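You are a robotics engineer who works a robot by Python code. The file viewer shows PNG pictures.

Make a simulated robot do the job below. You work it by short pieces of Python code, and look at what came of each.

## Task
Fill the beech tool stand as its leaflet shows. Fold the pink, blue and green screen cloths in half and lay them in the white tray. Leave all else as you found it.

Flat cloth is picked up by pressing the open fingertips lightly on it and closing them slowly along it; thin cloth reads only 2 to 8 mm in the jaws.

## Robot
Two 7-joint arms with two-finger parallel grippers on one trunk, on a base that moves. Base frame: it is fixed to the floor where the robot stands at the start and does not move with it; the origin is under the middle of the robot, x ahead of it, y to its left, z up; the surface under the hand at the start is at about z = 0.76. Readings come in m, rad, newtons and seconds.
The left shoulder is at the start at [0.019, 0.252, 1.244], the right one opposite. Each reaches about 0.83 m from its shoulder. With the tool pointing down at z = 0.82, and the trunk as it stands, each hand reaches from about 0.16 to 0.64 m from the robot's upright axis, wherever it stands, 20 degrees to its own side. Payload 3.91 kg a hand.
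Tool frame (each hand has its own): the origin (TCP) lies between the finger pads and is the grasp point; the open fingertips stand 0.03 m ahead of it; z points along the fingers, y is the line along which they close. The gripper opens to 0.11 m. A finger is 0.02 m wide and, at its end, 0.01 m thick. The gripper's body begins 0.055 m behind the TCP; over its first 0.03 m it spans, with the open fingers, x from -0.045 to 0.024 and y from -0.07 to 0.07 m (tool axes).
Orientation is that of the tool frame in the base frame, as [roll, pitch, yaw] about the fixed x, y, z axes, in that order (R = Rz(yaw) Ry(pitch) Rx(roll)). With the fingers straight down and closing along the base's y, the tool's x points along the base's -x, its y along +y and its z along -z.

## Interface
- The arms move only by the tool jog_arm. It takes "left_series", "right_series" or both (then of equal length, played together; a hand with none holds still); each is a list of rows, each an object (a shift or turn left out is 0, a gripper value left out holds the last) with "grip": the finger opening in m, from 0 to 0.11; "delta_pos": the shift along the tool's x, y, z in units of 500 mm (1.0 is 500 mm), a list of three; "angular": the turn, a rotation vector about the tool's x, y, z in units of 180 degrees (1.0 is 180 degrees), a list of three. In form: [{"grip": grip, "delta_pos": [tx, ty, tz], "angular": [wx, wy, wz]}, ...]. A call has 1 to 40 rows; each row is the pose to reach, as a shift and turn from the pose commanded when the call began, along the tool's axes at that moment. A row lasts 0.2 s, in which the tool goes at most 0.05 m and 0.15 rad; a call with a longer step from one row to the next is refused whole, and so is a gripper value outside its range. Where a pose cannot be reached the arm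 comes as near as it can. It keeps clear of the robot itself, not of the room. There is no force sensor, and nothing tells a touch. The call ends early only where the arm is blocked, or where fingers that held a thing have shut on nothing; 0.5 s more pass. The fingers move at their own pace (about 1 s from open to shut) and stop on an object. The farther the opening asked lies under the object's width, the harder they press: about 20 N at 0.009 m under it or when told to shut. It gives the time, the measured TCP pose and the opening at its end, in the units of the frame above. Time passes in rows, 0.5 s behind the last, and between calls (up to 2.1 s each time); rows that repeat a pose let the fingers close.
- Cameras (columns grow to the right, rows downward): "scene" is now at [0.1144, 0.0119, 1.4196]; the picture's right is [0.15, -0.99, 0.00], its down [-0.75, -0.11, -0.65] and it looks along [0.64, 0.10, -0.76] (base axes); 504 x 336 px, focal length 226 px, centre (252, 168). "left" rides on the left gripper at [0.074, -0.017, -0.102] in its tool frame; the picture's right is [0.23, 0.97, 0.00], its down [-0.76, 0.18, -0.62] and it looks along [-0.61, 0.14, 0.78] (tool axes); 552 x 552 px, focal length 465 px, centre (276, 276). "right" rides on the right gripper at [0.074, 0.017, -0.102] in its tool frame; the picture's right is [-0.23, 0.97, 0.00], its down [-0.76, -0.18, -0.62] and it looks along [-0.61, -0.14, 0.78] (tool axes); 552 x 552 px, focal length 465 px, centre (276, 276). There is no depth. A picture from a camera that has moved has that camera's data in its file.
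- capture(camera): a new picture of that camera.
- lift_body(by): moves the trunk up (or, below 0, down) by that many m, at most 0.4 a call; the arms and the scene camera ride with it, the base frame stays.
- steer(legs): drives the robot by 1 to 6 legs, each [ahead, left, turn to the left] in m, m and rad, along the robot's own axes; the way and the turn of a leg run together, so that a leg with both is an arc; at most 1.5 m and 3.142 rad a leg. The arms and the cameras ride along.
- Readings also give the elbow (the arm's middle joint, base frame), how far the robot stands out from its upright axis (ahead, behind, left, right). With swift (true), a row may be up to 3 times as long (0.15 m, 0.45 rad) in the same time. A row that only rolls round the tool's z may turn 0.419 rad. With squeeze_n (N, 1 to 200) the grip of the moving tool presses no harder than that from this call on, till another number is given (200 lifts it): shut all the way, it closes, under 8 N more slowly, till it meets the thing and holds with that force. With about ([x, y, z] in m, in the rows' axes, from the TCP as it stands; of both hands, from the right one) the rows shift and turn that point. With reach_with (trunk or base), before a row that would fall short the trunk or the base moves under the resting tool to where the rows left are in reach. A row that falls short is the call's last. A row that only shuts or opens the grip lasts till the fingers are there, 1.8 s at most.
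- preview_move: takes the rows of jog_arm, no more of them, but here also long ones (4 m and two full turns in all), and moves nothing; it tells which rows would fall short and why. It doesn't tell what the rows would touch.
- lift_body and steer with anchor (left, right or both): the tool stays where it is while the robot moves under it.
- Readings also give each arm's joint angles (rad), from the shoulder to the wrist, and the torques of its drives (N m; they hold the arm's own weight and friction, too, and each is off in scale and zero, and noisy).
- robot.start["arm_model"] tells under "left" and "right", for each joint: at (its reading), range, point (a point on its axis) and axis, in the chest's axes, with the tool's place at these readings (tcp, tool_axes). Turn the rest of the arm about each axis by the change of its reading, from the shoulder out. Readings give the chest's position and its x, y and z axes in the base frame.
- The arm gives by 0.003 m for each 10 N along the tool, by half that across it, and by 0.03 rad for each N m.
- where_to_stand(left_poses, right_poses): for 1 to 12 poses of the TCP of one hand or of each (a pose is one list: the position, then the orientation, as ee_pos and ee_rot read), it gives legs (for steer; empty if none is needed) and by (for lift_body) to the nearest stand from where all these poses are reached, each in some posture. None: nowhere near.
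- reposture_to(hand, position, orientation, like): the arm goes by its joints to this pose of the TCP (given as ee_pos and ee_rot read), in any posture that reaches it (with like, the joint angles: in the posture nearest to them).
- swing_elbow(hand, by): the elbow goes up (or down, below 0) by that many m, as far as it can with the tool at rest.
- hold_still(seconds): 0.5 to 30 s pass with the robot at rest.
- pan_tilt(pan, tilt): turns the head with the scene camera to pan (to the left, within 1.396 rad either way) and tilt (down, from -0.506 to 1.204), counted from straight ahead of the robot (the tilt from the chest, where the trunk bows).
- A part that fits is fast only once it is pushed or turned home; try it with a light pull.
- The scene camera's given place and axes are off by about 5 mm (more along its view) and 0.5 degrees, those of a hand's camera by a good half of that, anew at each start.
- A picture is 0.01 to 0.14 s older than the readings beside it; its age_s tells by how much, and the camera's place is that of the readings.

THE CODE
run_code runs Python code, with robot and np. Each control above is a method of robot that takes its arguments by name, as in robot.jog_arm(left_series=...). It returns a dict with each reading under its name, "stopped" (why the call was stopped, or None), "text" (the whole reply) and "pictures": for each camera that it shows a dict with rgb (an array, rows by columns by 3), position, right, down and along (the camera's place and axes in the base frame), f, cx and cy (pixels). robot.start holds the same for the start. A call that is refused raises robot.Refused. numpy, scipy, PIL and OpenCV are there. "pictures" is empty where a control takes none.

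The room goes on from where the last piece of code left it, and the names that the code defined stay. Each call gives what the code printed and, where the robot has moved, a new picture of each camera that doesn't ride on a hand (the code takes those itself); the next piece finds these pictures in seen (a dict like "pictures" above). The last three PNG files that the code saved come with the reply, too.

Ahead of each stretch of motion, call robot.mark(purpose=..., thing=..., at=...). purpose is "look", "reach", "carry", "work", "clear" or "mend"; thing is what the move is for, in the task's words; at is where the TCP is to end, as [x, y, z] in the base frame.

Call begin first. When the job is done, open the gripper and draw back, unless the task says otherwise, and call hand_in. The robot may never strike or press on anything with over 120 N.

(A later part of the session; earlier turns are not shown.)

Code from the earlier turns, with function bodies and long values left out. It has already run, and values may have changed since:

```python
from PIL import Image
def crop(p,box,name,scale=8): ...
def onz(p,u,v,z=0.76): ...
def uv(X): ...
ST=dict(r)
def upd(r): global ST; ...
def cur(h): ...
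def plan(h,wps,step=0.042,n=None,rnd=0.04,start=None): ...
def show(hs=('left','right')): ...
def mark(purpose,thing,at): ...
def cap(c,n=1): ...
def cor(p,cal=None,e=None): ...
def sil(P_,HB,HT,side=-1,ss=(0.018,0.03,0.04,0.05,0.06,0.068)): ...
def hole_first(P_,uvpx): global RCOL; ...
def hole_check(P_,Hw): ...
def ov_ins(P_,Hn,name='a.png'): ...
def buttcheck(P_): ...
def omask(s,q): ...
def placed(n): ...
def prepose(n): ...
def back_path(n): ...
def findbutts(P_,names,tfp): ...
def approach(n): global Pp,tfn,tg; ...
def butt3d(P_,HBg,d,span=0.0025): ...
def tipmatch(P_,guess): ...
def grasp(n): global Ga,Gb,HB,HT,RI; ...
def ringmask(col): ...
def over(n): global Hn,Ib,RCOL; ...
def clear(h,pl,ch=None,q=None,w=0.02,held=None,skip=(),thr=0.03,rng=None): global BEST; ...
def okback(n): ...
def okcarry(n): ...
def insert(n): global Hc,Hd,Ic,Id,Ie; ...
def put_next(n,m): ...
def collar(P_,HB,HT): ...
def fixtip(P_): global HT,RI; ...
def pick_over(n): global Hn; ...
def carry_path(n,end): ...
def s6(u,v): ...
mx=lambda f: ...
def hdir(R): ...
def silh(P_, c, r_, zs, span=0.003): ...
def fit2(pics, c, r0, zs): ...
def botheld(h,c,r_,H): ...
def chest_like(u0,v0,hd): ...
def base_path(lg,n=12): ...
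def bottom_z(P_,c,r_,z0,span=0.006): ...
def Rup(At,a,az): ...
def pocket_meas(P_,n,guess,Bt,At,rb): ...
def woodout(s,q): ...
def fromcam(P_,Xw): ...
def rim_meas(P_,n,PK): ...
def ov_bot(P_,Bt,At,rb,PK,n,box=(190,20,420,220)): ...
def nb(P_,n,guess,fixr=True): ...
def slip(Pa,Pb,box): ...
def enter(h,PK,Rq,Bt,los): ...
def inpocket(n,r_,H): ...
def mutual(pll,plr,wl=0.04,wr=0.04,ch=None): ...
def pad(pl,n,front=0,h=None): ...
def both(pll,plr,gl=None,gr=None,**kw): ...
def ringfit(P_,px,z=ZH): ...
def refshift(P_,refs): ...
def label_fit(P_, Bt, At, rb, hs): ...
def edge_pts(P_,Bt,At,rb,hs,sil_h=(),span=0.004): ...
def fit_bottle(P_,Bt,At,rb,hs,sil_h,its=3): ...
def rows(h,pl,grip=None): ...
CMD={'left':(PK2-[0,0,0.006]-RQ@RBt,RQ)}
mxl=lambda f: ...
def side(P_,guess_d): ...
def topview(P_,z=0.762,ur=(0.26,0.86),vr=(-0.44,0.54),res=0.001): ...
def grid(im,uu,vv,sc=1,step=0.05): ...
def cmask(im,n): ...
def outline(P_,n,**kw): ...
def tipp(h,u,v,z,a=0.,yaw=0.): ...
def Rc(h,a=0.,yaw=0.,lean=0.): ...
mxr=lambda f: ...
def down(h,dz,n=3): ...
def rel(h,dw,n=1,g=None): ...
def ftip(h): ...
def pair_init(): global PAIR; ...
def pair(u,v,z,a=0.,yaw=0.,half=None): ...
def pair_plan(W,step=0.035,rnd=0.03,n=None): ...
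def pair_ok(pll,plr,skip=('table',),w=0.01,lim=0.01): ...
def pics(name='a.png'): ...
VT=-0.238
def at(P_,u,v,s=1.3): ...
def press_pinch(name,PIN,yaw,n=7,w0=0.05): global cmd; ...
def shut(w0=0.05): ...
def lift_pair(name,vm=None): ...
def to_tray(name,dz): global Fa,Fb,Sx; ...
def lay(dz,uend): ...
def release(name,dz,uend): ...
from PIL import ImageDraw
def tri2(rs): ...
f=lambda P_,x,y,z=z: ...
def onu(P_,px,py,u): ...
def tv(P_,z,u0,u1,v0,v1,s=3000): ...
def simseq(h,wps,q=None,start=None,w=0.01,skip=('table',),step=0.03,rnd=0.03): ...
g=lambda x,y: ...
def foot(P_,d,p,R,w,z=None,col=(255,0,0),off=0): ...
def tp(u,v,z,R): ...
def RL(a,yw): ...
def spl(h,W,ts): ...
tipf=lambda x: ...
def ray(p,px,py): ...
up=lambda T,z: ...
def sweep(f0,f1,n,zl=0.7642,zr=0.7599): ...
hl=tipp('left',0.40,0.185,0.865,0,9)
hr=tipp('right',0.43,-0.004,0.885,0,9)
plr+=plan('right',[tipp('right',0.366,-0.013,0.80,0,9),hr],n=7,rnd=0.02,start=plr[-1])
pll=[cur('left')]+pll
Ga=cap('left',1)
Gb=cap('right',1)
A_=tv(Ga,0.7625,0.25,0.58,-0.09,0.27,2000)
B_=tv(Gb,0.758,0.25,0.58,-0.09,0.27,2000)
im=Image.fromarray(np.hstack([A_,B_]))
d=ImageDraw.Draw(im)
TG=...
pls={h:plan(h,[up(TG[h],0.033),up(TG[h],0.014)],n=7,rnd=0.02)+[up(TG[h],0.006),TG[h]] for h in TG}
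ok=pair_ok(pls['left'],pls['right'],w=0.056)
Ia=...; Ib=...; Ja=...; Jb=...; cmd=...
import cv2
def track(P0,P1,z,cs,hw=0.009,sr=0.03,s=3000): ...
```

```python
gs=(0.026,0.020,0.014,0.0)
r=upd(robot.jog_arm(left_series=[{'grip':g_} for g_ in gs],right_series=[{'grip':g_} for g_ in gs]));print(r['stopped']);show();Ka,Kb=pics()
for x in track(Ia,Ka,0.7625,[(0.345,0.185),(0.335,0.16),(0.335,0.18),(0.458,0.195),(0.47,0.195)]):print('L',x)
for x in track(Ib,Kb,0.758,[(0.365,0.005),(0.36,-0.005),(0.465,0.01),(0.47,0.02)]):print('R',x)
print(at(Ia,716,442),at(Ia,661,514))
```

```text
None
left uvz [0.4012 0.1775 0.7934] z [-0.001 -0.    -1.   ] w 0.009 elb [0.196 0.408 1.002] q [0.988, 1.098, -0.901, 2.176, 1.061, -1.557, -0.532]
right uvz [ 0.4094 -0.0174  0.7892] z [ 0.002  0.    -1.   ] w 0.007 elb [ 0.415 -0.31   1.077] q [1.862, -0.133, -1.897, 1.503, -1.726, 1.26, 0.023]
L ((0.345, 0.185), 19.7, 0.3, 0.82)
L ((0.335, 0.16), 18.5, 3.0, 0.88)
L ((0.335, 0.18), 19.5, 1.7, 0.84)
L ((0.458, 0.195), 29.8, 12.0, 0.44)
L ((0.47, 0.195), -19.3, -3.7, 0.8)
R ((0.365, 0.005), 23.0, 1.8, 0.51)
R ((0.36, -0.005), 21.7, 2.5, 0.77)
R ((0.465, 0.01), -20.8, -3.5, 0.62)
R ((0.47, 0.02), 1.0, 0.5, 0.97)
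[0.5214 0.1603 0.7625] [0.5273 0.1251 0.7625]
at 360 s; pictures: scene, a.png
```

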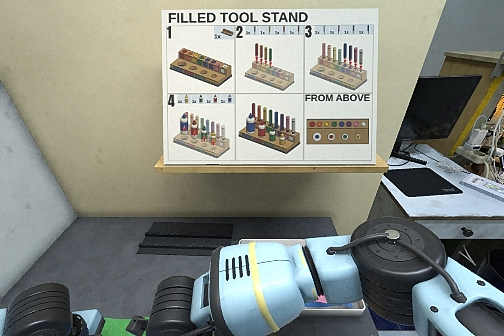

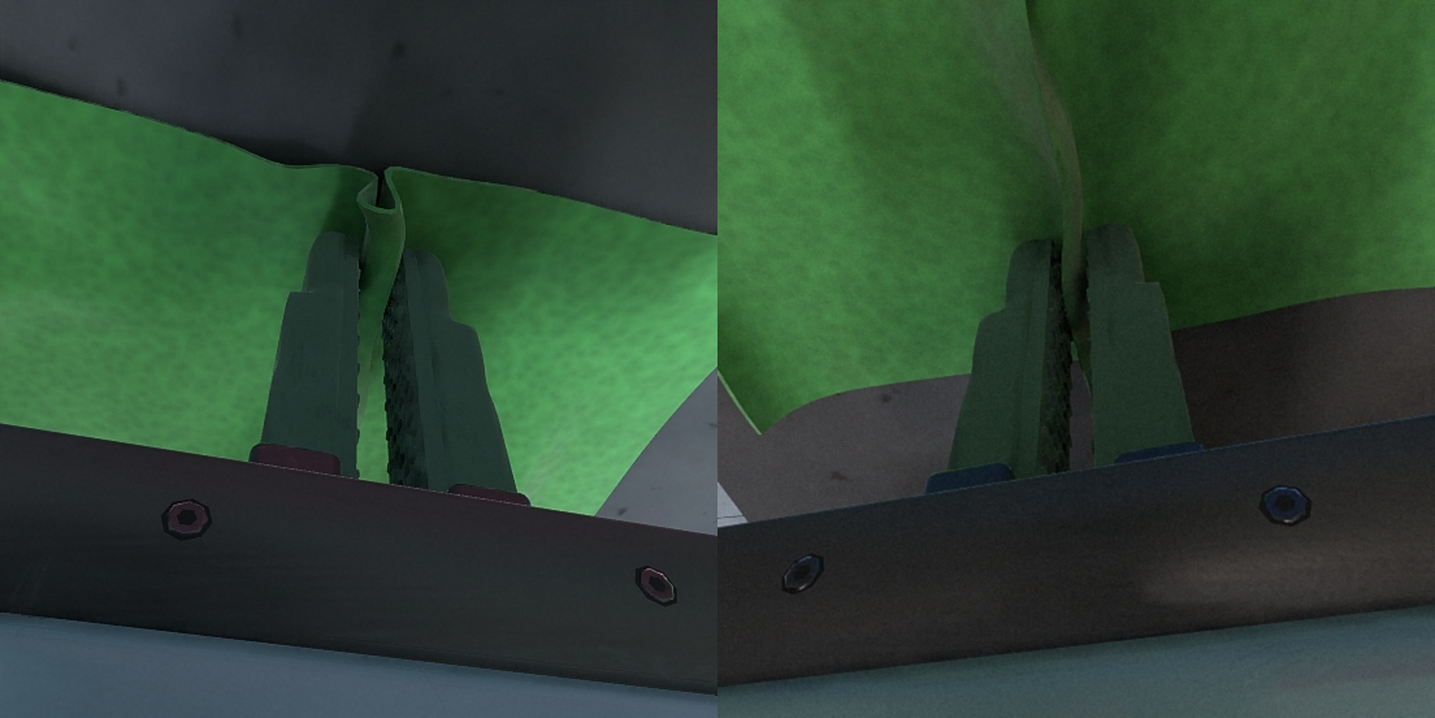

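```python
CMD.update(cmd);e={h:up(cmd[h],0.0032) for h in cmd}
both([e['left']]*2,[e['right']]*2,0.0,0.0);cmd=dict(e)
if max(ST['left_width'],ST['right_width'])<0.0055 and min(ST['left_width'],ST['right_width'])>0.0015:
    print(lift_pair('green cloth'))
else: pics()
```

```text
left uvz [0.4009 0.1777 0.7942] z [-0.002  0.002 -1.   ] w 0.0078 elb [0.197 0.408 1.003] q [0.99, 1.101, -0.899, 2.18, 1.066, -1.562, -0.531]
right uvz [ 0.4092 -0.0175  0.7894] z [ 0.002  0.    -1.   ] w 0.0025 elb [ 0.415 -0.31   1.077] q [1.864, -0.133, -1.897, 1.506, -1.726, 1.262, 0.024]
at 361 s; pictures: scene, a.png
```

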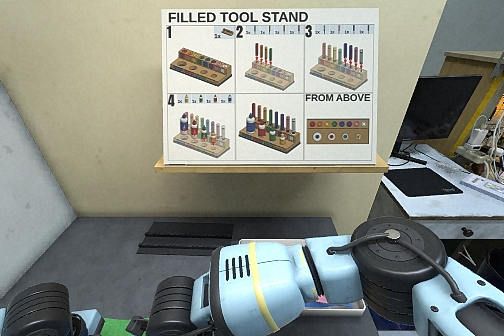

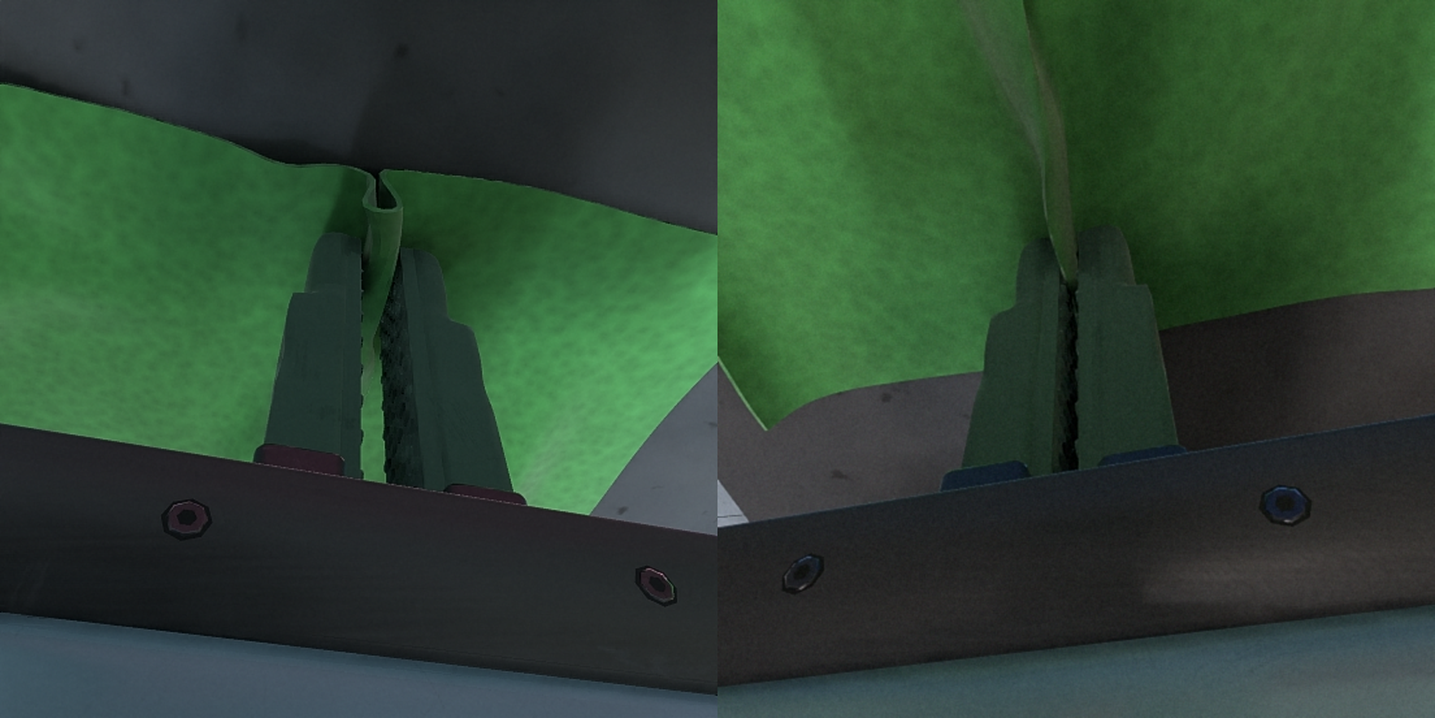

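```python
print(lift_pair('green cloth'))
```

```text
{'half': np.float64(0.09770143002460648), 'dz': {'left': np.float64(0.0032000980480777486), 'right': np.float64(-0.001599961951826212)}} yaw 2.4670768621400705 mid [0.405  0.0801 0.7618]
left rows 11 ikerr 0.0 margin [1.68 1.42 1.67 0.23 1.58 0.21 2.4 ] {'elbow/wallL': (0.024, 5)}
right rows 11 ikerr 0.0 margin [0.84 0.27 0.67 0.9  1.14 0.58 2.87] {}
arm to arm 0.041
every row is in reach
left uvz [0.446  0.1727 0.9378] z [ 0.135  0.001 -0.991] w 0.0031 elb [0.238 0.406 1.04 ] q [1.292, 1.082, -0.763, 2.251, 1.276, -1.798, -0.599]
right uvz [ 0.4462 -0.0236  0.9327] z [ 0.139 -0.    -0.99 ] w 0.0024 elb [ 0.423 -0.329  1.166] q [2.115, -0.07, -1.714, 1.623, -1.634, 1.435, 0.134]
True
at 365 s; pictures: scene, a.png
```

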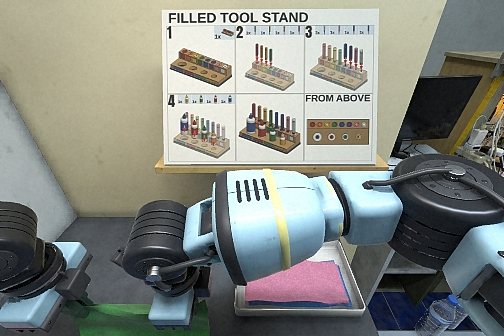

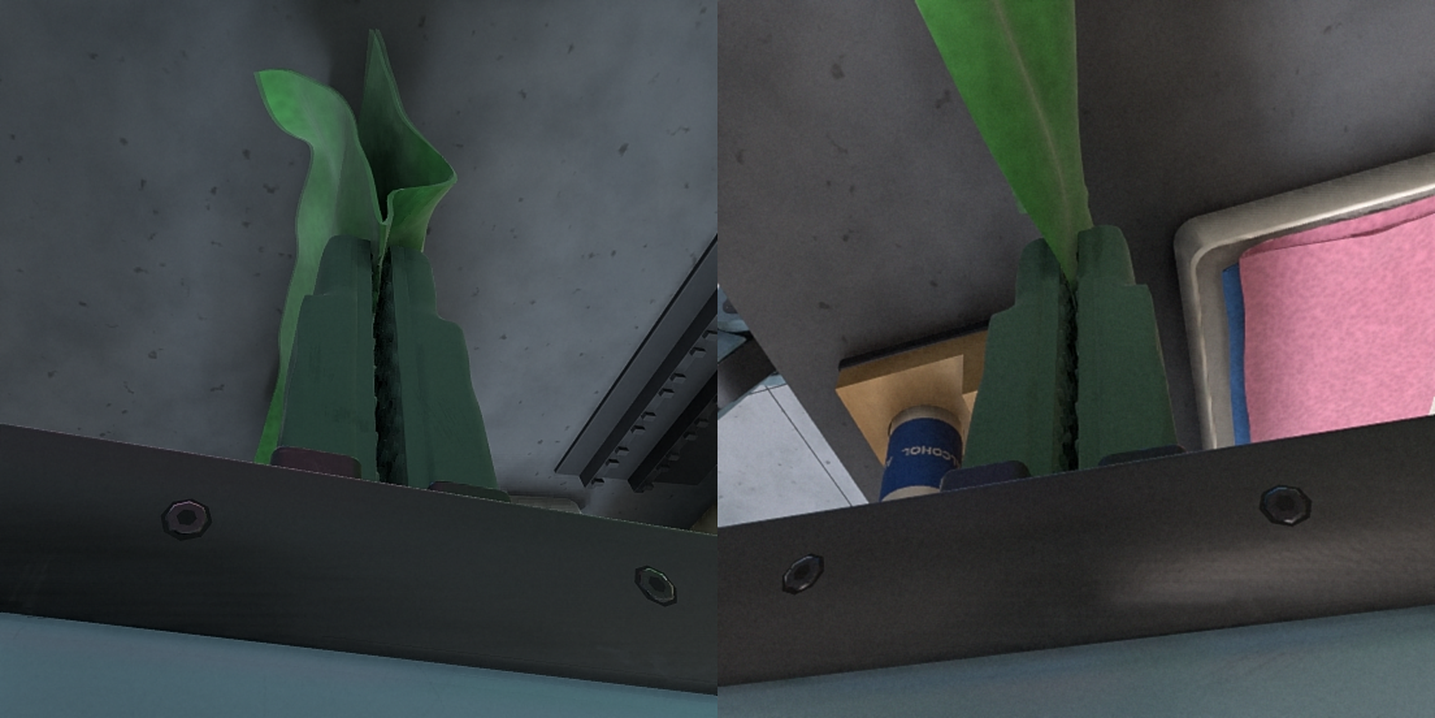

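```python
Ha=cap('left',1);crop(Ha,(160,0,400,360),'b.png',3.5);Sx=cap('scene',1);crop(Sx,(50,270,230,336),'s.png',7)
print(PAIR,uv(cor(Ha)['position']))
for z in (0.79,0.80,0.81):print(z,uv(onz(cor(Ha),256/1.3,73/1.3,z)).round(3),uv(onz(cor(Ha),375/1.3,30/1.3,z)).round(3),uv(onz(cor(Ha),312/1.3,150/1.3,z)).round(3),uv(onz(cor(Ha),296/1.3,250/1.3,z)).round(3),uv(onz(cor(Ha),260/1.3,450/1.3,z)).round(3))
```

```text
{'half': np.float64(0.09770143002460648), 'dz': {'left': np.float64(0.0032000980480777486), 'right': np.float64(-0.001599961951826212)}} [0.412  0.2478 1.0358]
0.79 [0.42  0.187 0.79 ] [0.46 0.21 0.79] [0.445 0.162 0.79 ] [0.446 0.115 0.79 ] [ 0.446 -0.018  0.79 ]
0.8 [0.419 0.189 0.8  ] [0.458 0.211 0.8  ] [0.444 0.165 0.8  ] [0.445 0.121 0.8  ] [ 0.445 -0.008  0.8  ]
0.81 [0.419 0.192 0.81 ] [0.456 0.213 0.81 ] [0.443 0.169 0.81 ] [0.443 0.126 0.81 ] [0.444 0.003 0.81 ]
at 365 s; pictures: b.png, s.png
```

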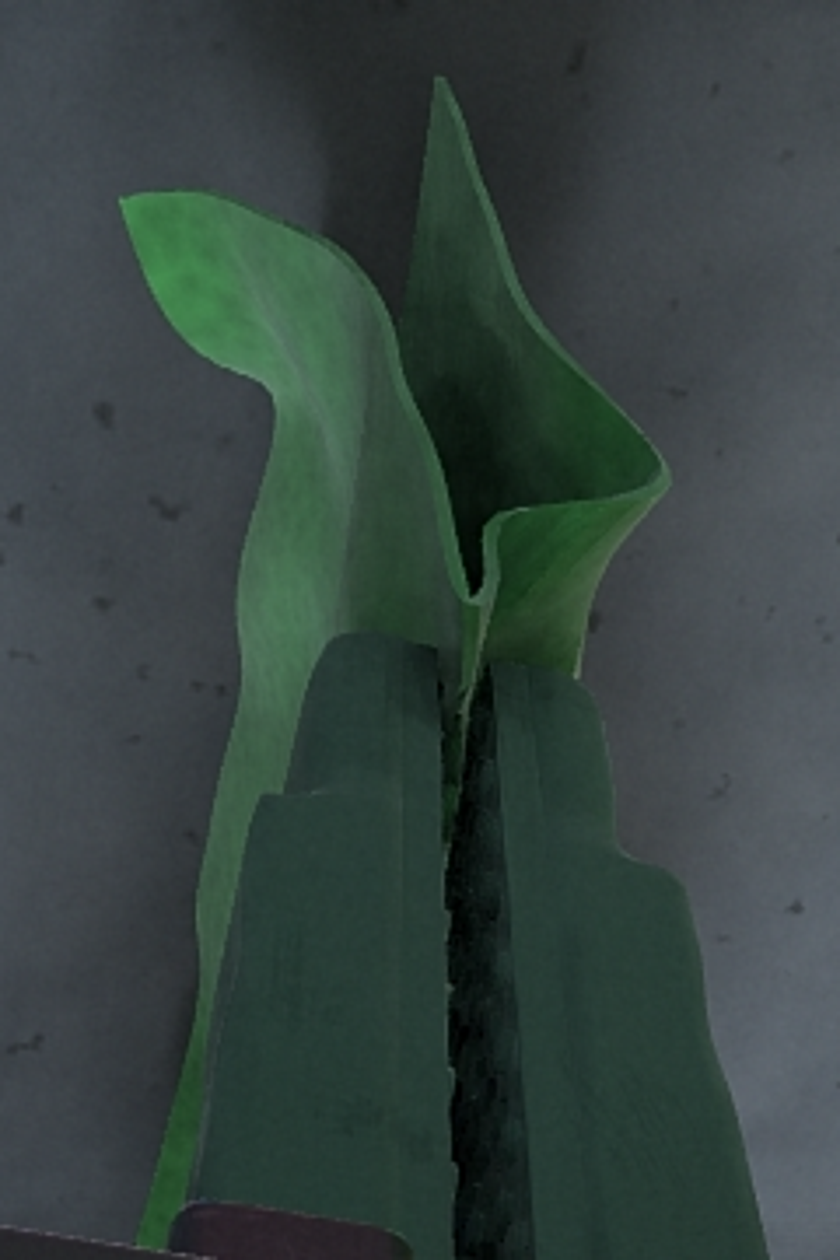

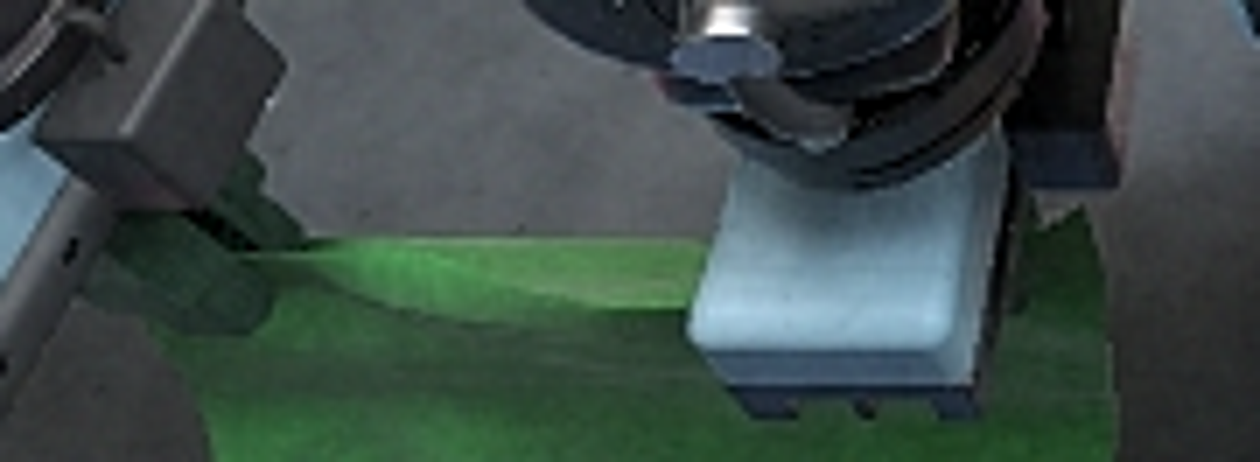

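```python
pll,plr=pair_plan([(0.59,0.04,0.925,36,0),(0.645,-0.12,0.92,44,0),(0.668,VT+0.006,0.912,47,0),(0.674,VT+0.006,0.898,47,0)],step=0.03,rnd=0.05)
ok=pair_ok(pll,plr);print(ok)
if ok:
    mark('carry','green cloth',tipp('right',0.545,VT-0.1,0.781,15)[0]);both(pll,plr);Fa,Fb=pics()
    Sx=cap('scene',1);crop(Sx,(200,180,400,330),'s.png',4)
```

```text
left rows 18 ikerr 0.0 margin [1.46 0.54 1.4  0.27 1.63 0.23 2.36] {'body/shelf': (0.019, 13)}
right rows 18 ikerr 0.0 margin [0.73 0.34 0.46 0.62 0.38 0.58 2.83] {'body/shelf': (0.023, 12)}
arm to arm 0.042
every row is in reach
True
left uvz [ 0.6526 -0.1336  0.9215] z [ 0.734  0.    -0.68 ] w 0.0031 elb [0.387 0.14  0.983] q [1.494, 0.134, -1.159, 1.55, 0.25, -1.513, -0.435]
right uvz [ 0.6522 -0.3289  0.9155] z [ 0.733  0.005 -0.68 ] w 0.0025 elb [ 0.369 -0.568  1.178] q [2.217, 0.668, -2.119, 1.852, -2.491, 0.953, 0.077]
at 371 s; pictures: scene, a.png, s.png
```

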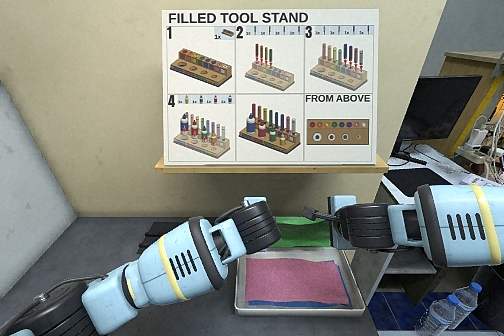

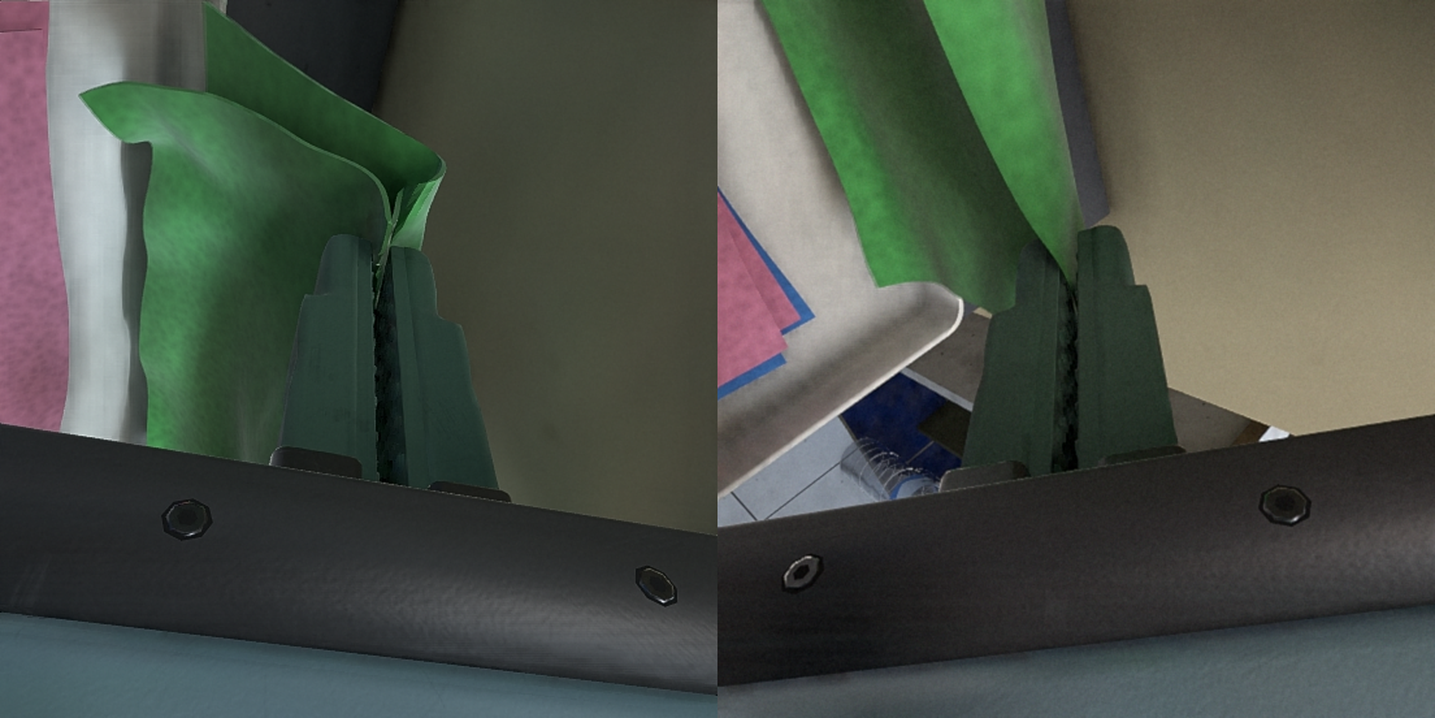

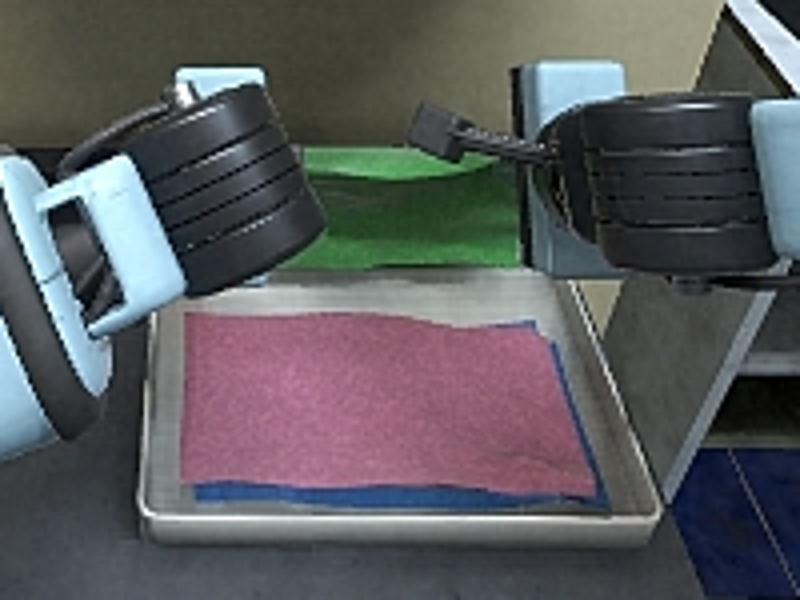

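```python
Fa=cap('left',1);Fb=cap('right',1)
for z in (0.775,0.785,0.795,0.805):
    print(z,'scene',uv(onz(cor(Sx),340/4+200,269/4+180,z)).round(3),uv(onz(cor(Sx),470/4+200,265/4+180,z)).round(3),'L hem',uv(onz(cor(Fa),140/1.3,330/1.3,z)).round(3),uv(onz(cor(Fa),148/1.3,440/1.3,z)).round(3),'tip',uv(onz(cor(Fa),80/1.3,95/1.3,z)).round(3),'crease',uv(onz(cor(Fa),150/1.3,145/1.3,z)).round(3),'top corner',uv(onz(cor(Fa),203/1.3,1/1.3,z)).round(3),'R',uv(onz(cor(Fb),159/1.3,287/1.3,z)).round(3),uv(onz(cor(Fb),45/1.3,0,z)).round(3))
```

```text
0.775 scene [ 0.687 -0.227  0.775] [ 0.691 -0.326  0.775] L hem [ 0.688 -0.236  0.775] [ 0.693 -0.313  0.775] tip [ 0.665 -0.131  0.775] crease [ 0.691 -0.15   0.775] top corner [ 0.71  -0.101  0.775] R [ 0.67  -0.363  0.775] [ 0.68  -0.262  0.775]
0.785 scene [ 0.679 -0.226  0.785] [ 0.682 -0.322  0.785] L hem [ 0.682 -0.228  0.785] [ 0.687 -0.3    0.785] tip [ 0.66  -0.127  0.785] crease [ 0.685 -0.146  0.785] top corner [ 0.703 -0.099  0.785] R [ 0.666 -0.359  0.785] [ 0.676 -0.262  0.785]
0.795 scene [ 0.671 -0.224  0.795] [ 0.674 -0.319  0.795] L hem [ 0.675 -0.219  0.795] [ 0.68  -0.288  0.795] tip [ 0.655 -0.124  0.795] crease [ 0.678 -0.141  0.795] top corner [ 0.696 -0.096  0.795] R [ 0.663 -0.354  0.795] [ 0.672 -0.262  0.795]
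0.805 scene [ 0.663 -0.222  0.805] [ 0.666 -0.315  0.805] L hem [ 0.669 -0.21   0.805] [ 0.674 -0.275  0.805] tip [ 0.65  -0.12   0.805] crease [ 0.672 -0.136  0.805] top corner [ 0.688 -0.094  0.805] R [ 0.659 -0.349  0.805] [ 0.668 -0.262  0.805]
at 371 s; pictures: none, as the robot has not moved
```

```python
pll,plr=pair_plan([(0.666,VT-0.002,0.886,46,0),(0.660,VT-0.003,0.867,45,0),(0.632,VT-0.005,0.853,39,0),(0.606,VT-0.006,0.836,32,0)],step=0.014,rnd=0.012)
ok=pair_ok(pll,plr,skip=('table','tray'));print(ok)
if ok:
    both(pll,plr);La=cap('left',1);Lb=cap('right',1);pics()
```

```text
left rows 10 ikerr 0.0 margin [1.48 0.51 1.38 0.93 2.47 0.36 2.57] {}
right rows 10 ikerr 0.0 margin [0.75 1.08 0.39 0.59 0.35 1.06 2.91] {}
arm to arm 0.042
every row is in reach
True
left uvz [ 0.5897 -0.1467  0.8645] z [ 0.526  0.002 -0.851] w 0.0032 elb [0.37  0.129 0.955] q [1.398, 0.101, -1.141, 1.585, 0.393, -1.656, -0.433]
right uvz [ 0.5898 -0.3411  0.8604] z [ 0.526 -0.001 -0.851] w 0.0024 elb [ 0.363 -0.578  1.173] q [2.208, 0.703, -2.18, 1.925, -2.257, 0.949, -0.028]
at 373 s; pictures: scene, a.png
```

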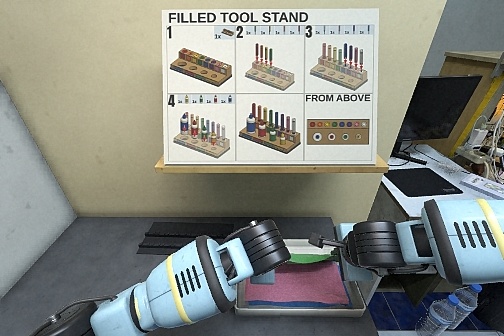

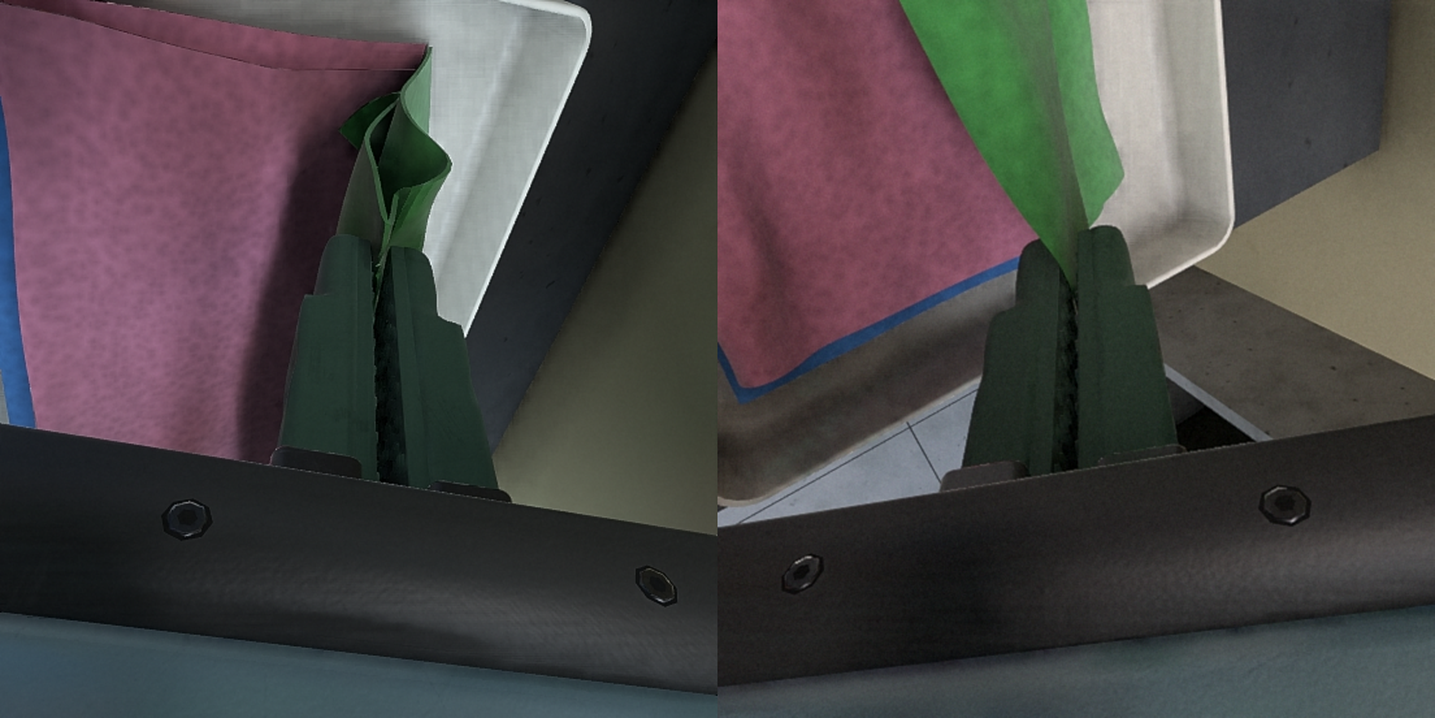

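```python
crop(La,(230,10,380,190),'a.png',6);crop(Lb,(0,0,400,340),'b.png',2.5)
for z in (0.768,0.775):print(uv(onz(cor(La),338/1.3,132/1.3,z)).round(3),uv(onz(cor(La),430/1.3,46/1.3,z)).round(3),uv(onz(cor(La),398/1.3,92/1.3,z)).round(3))
print(uv(cor(La)['position']))
```

```text
[ 0.633 -0.135  0.768] [ 0.662 -0.106  0.768] [ 0.654 -0.121  0.768]
[ 0.629 -0.133  0.775] [ 0.656 -0.104  0.775] [ 0.648 -0.119  0.775]
[ 0.5189 -0.0716  0.9402]
at 373 s; pictures: a.png, b.png
```

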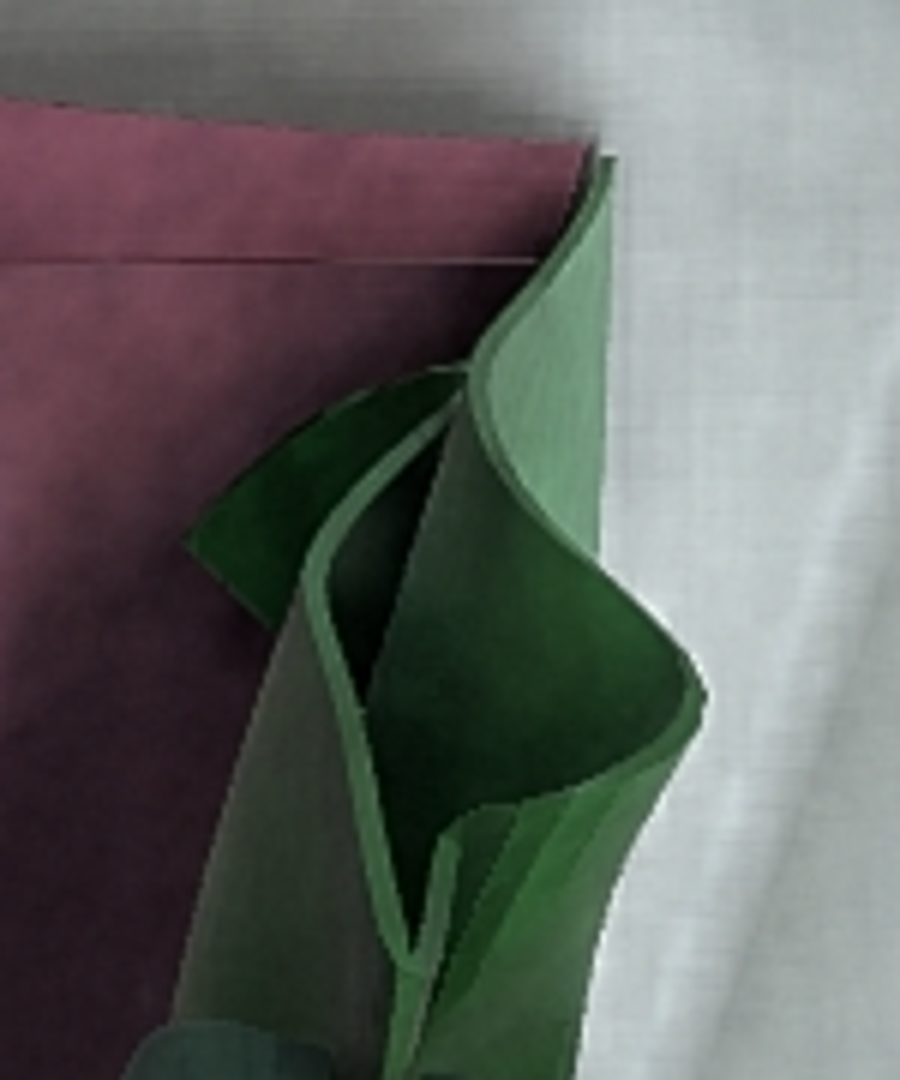

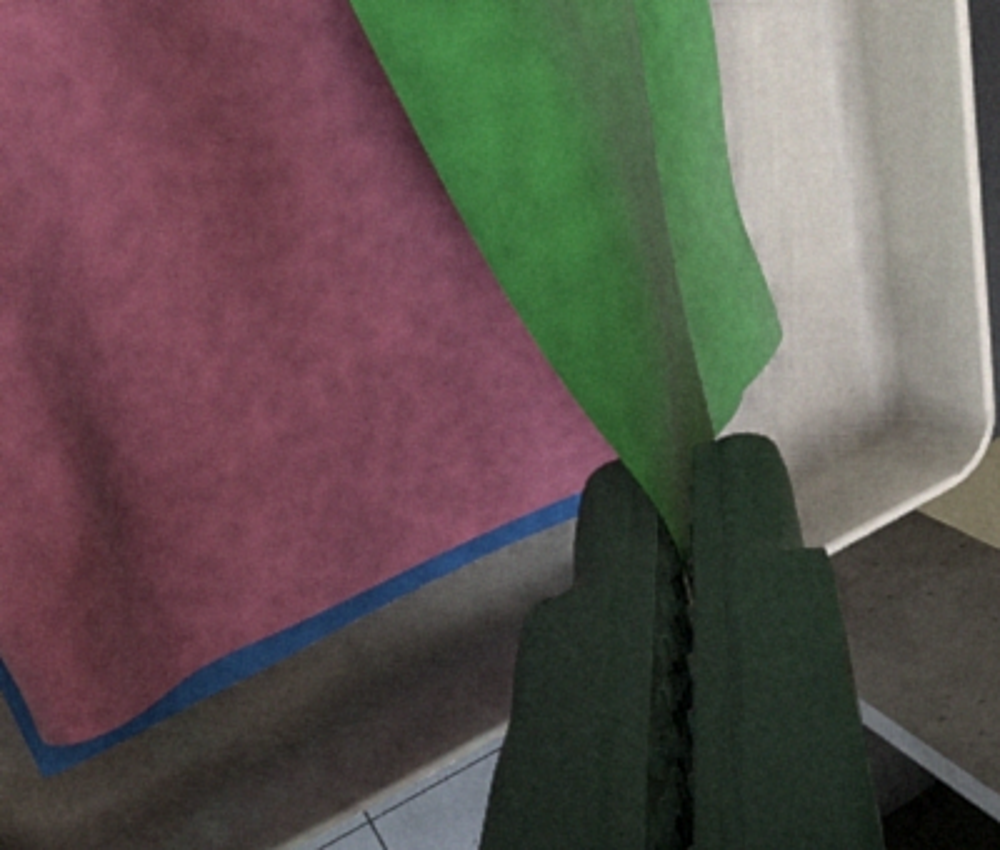

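```python
VC=VT-0.004
WA=[(0.615,VC,0.872,30,0),(0.60,VC,0.906,24,0),(0.54,VC,0.904,10,0),(0.535,VC,0.892,10,0)]
WB=[(0.536,VC,0.877,10,0),(0.556,VC,0.860,12,0),(0.60,VC,0.822,19,0),(0.641,VC,0.782,24,0)]
pa=pair_plan(WA+WB+[(0.66,VC,0.782,27,0),(0.66,VC,0.80,28,0),(0.62,VC,0.85,28,0)],step=0.016,rnd=0.012)
print(pair_ok(pa[0],pa[1],skip=('table','tray'),w=0.016))
```

```text
left rows 29 ikerr 0.0 margin [1.46 0.43 1.41 0.89 2.06 0.   2.46] {'body/shelf': (0.024, 5)}
right rows 29 ikerr 0.0 margin [0.58 0.97 0.39 0.55 0.64 0.87 2.61] {'body/shelf': (0.029, 5)}
arm to arm 0.041
every row is in reach
True
at 373 s; pictures: scene
```

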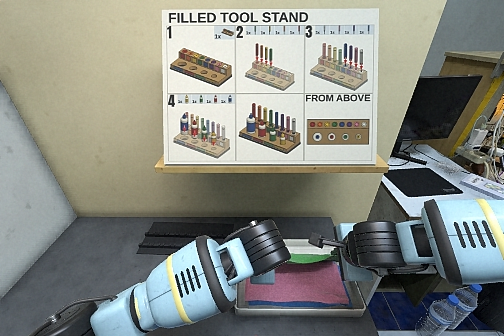

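```python
WA=[(0.615,VC,0.872,31,0),(0.595,VC,0.906,28,0),(0.54,VC,0.904,20,0),(0.533,VC,0.894,19,0)]
for te in (16,20):
    WB=[(0.533,VC,0.877,18,0),(0.554,VC,0.860,17,0),(0.598,VC,0.822,17,0),(0.639,VC,0.782,te,0)]
    pa=pair_plan(WA+WB+[(0.658,VC,0.782,te+5,0),(0.658,VC,0.80,te+6,0),(0.62,VC,0.85,28,0)],step=0.016,rnd=0.012)
    print(te,pair_ok(pa[0],pa[1],skip=('table','tray'),w=0.016))
pa=pair_plan(WA,step=0.02,rnd=0.02)
if pair_ok(pa[0],pa[1],skip=('table','tray')):
    mark('mend','green cloth',pair(*WB[-1])['right'][0]);both(*pa);pics()
```

```text
left rows 28 ikerr 0.0 margin [1.48 0.38 1.43 0.76 2.24 0.01 2.36] {'fore/shelf': (0.02, 23)}
right rows 28 ikerr 0.0 margin [0.56 0.94 0.39 0.42 0.63 0.92 2.52] {'fore/shelf': (0.024, 23)}
arm to arm 0.041
every row is in reach
16 True
left rows 28 ikerr 0.0 margin [1.48 0.41 1.43 0.76 2.24 0.01 2.4 ] {}
right rows 28 ikerr 0.0 margin [0.56 0.96 0.39 0.42 0.63 0.92 2.63] {}
arm to arm 0.041
every row is in reach
20 True
left rows 10 ikerr 0.0 margin [1.48 0.46 1.43 0.76 2.24 0.01 2.54] {}
right rows 10 ikerr 0.0 margin [0.57 1.11 0.39 0.42 0.63 0.92 2.8 ] {}
arm to arm 0.041
every row is in reach
left uvz [ 0.523  -0.1441  0.9258] z [ 0.326  0.001 -0.946] w 0.0031 elb [0.393 0.135 0.995] q [1.538, 0.122, -1.138, 1.756, 0.766, -1.913, -0.276]
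right uvz [ 0.5229 -0.3401  0.921 ] z [ 0.328 -0.    -0.945] w 0.0024 elb [ 0.338 -0.598  1.216] q [2.389, 0.782, -2.143, 2.101, -1.859, 1.089, -0.18]
at 377 s; pictures: scene, a.png
```

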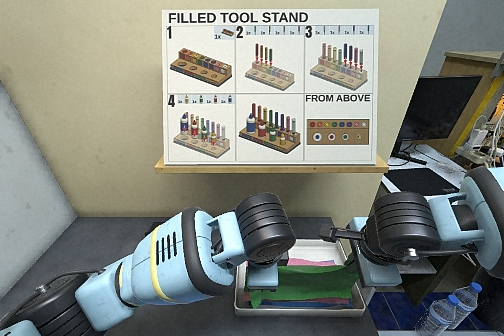

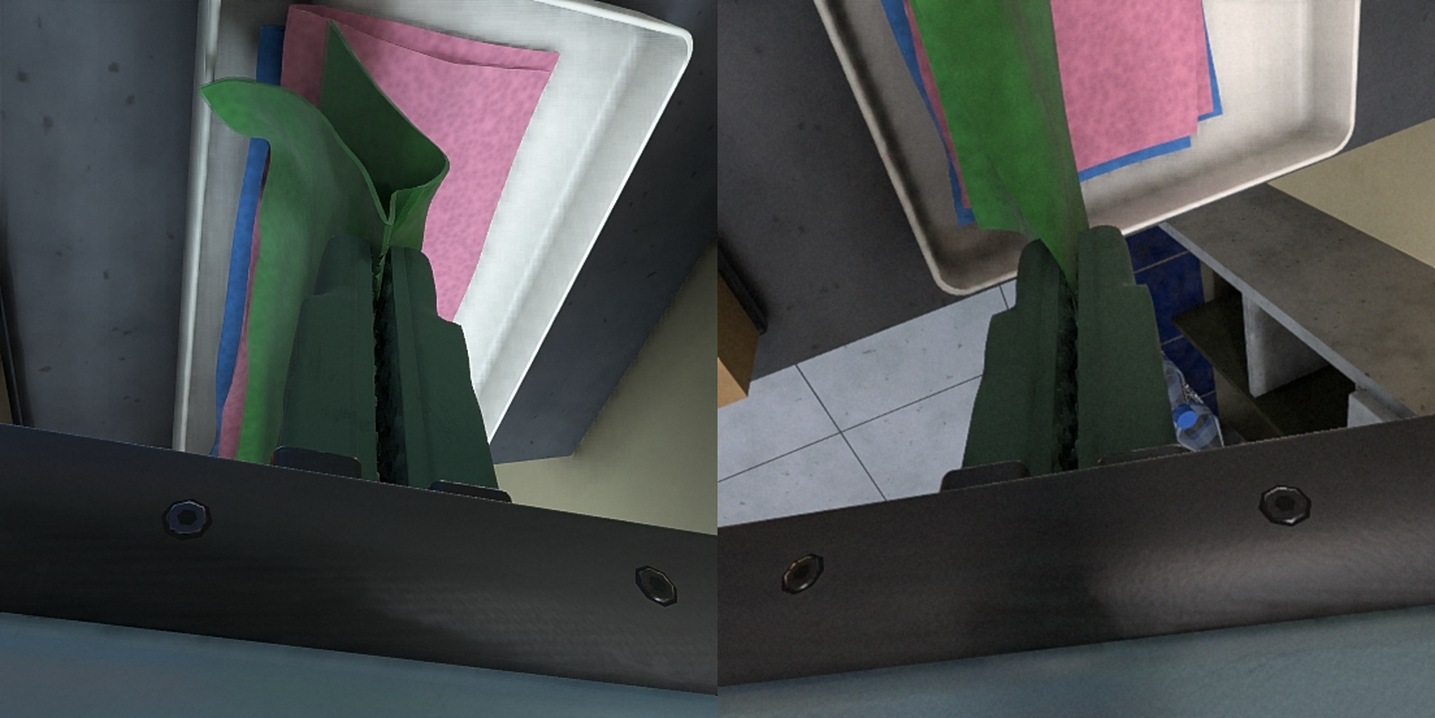

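```python
WB=[(0.534,VC,0.877,18,0),(0.556,VC,0.860,17,0),(0.60,VC,0.822,17,0),(0.640,VC,0.782,18,0)]
pa=pair_plan(WB,step=0.016,rnd=0.012)
if pair_ok(pa[0],pa[1],skip=('table','tray')):
    mark('carry','green cloth',pa[1][-1][0]);both(*pa);La=cap('left',1);Lb=cap('right',1);pics()
    Sx=cap('scene',1);crop(Sx,(200,180,400,330),'s.png',5)
```

```text
left rows 12 ikerr 0.0 margin [1.44 0.43 1.37 0.77 2.1  0.11 2.45] {'fore/shelf': (0.027, 8)}
right rows 12 ikerr 0.0 margin [0.59 0.95 0.41 0.43 1.   0.93 2.56] {}
arm to arm 0.042
every row is in reach
left uvz [ 0.6315 -0.1435  0.8139] z [ 0.309 -0.001 -0.951] w 0.0031 elb [0.39  0.106 0.99 ] q [1.522, 0.035, -1.222, 1.168, 0.71, -1.477, -0.545]
right uvz [ 0.6308 -0.3389  0.8085] z [ 0.304  0.001 -0.953] w 0.0024 elb [ 0.391 -0.534  1.145] q [2.093, 0.55, -2.149, 1.524, -1.803, 0.869, -0.452]
at 380 s; pictures: scene, a.png, s.png
```

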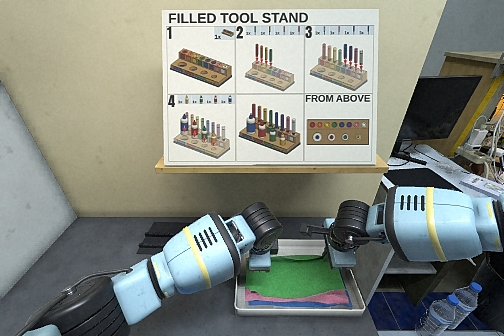

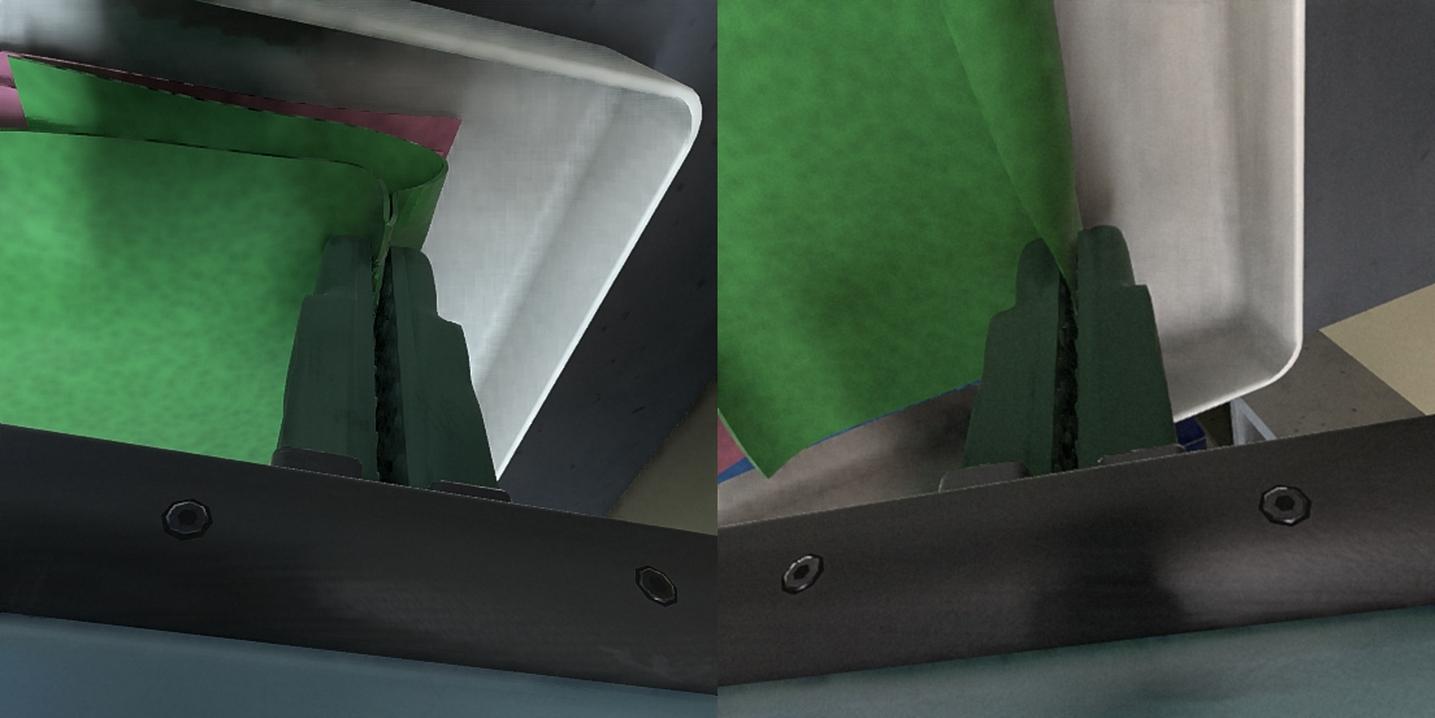

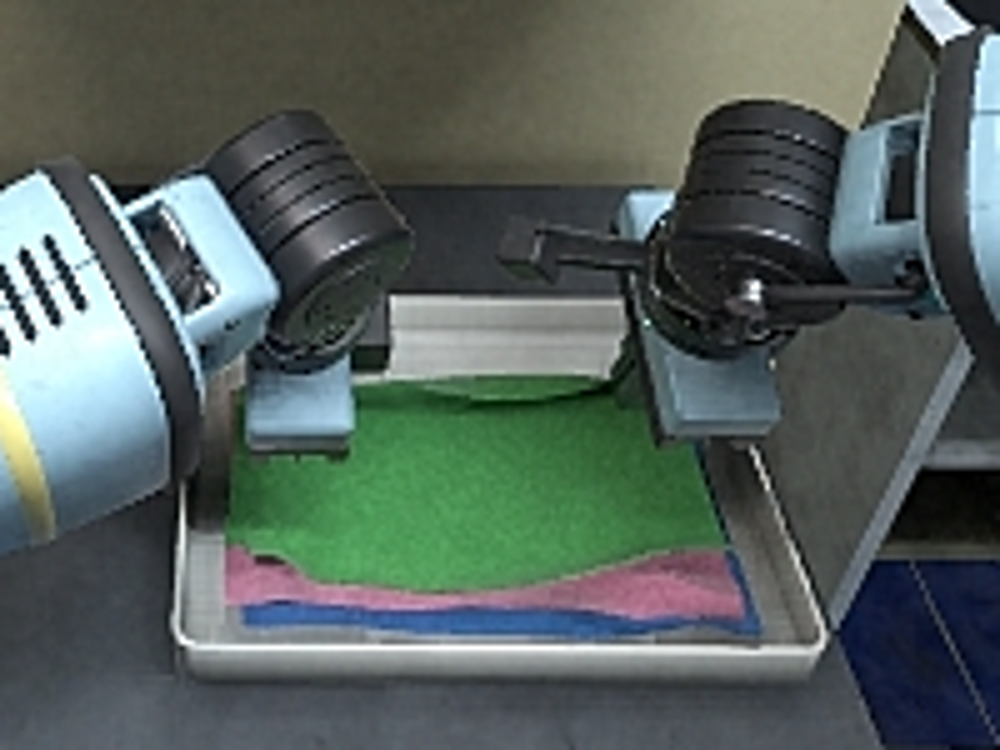

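```python
gs_=lambda x,y,z:uv(onz(cor(Sx),200+x/5,180+y/5,z)).round(3)
print('bottom-left',gs_(226,543,0.769),'top-left?',gs_(252,556,0.775),gs_(280,562,0.775),'hem',gs_(320,583,0.771),gs_(450,592,0.771),gs_(600,568,0.775),'right',gs_(730,548,0.78))
print('L bottom corner',f(La,10,57,0.771),'top edge',f(La,0,131,0.776),f(La,200,143,0.776),'R top corner',f(Lb,768-718,477,0.78),f(Lb,810-718,446,0.77))
print(tri2([ray(cor(Lb),50/1.3,477/1.3),ray(cor(Sx),200+730/5,180+548/5)]))
crop(Sx,(235,270,295,312),'s.png',16);crop(Lb,(0,250,240,420),'b.png',4)
```

```text
bottom-left [ 0.564 -0.111  0.769] top-left? [ 0.554 -0.124  0.775] [ 0.551 -0.138  0.775] hem [ 0.543 -0.158  0.771] [ 0.538 -0.221  0.771] [ 0.548 -0.297  0.775] right [ 0.555 -0.362  0.78 ]
L bottom corner [ 0.564 -0.107  0.771] top edge [ 0.561 -0.119  0.776] [ 0.598 -0.117  0.776] R top corner [ 0.548 -0.365  0.78 ] [ 0.557 -0.368  0.77 ]
(array([ 0.5513, -0.3601,  0.7862]), [0.0004, 0.0004])
at 380 s; pictures: s.png, b.png
```

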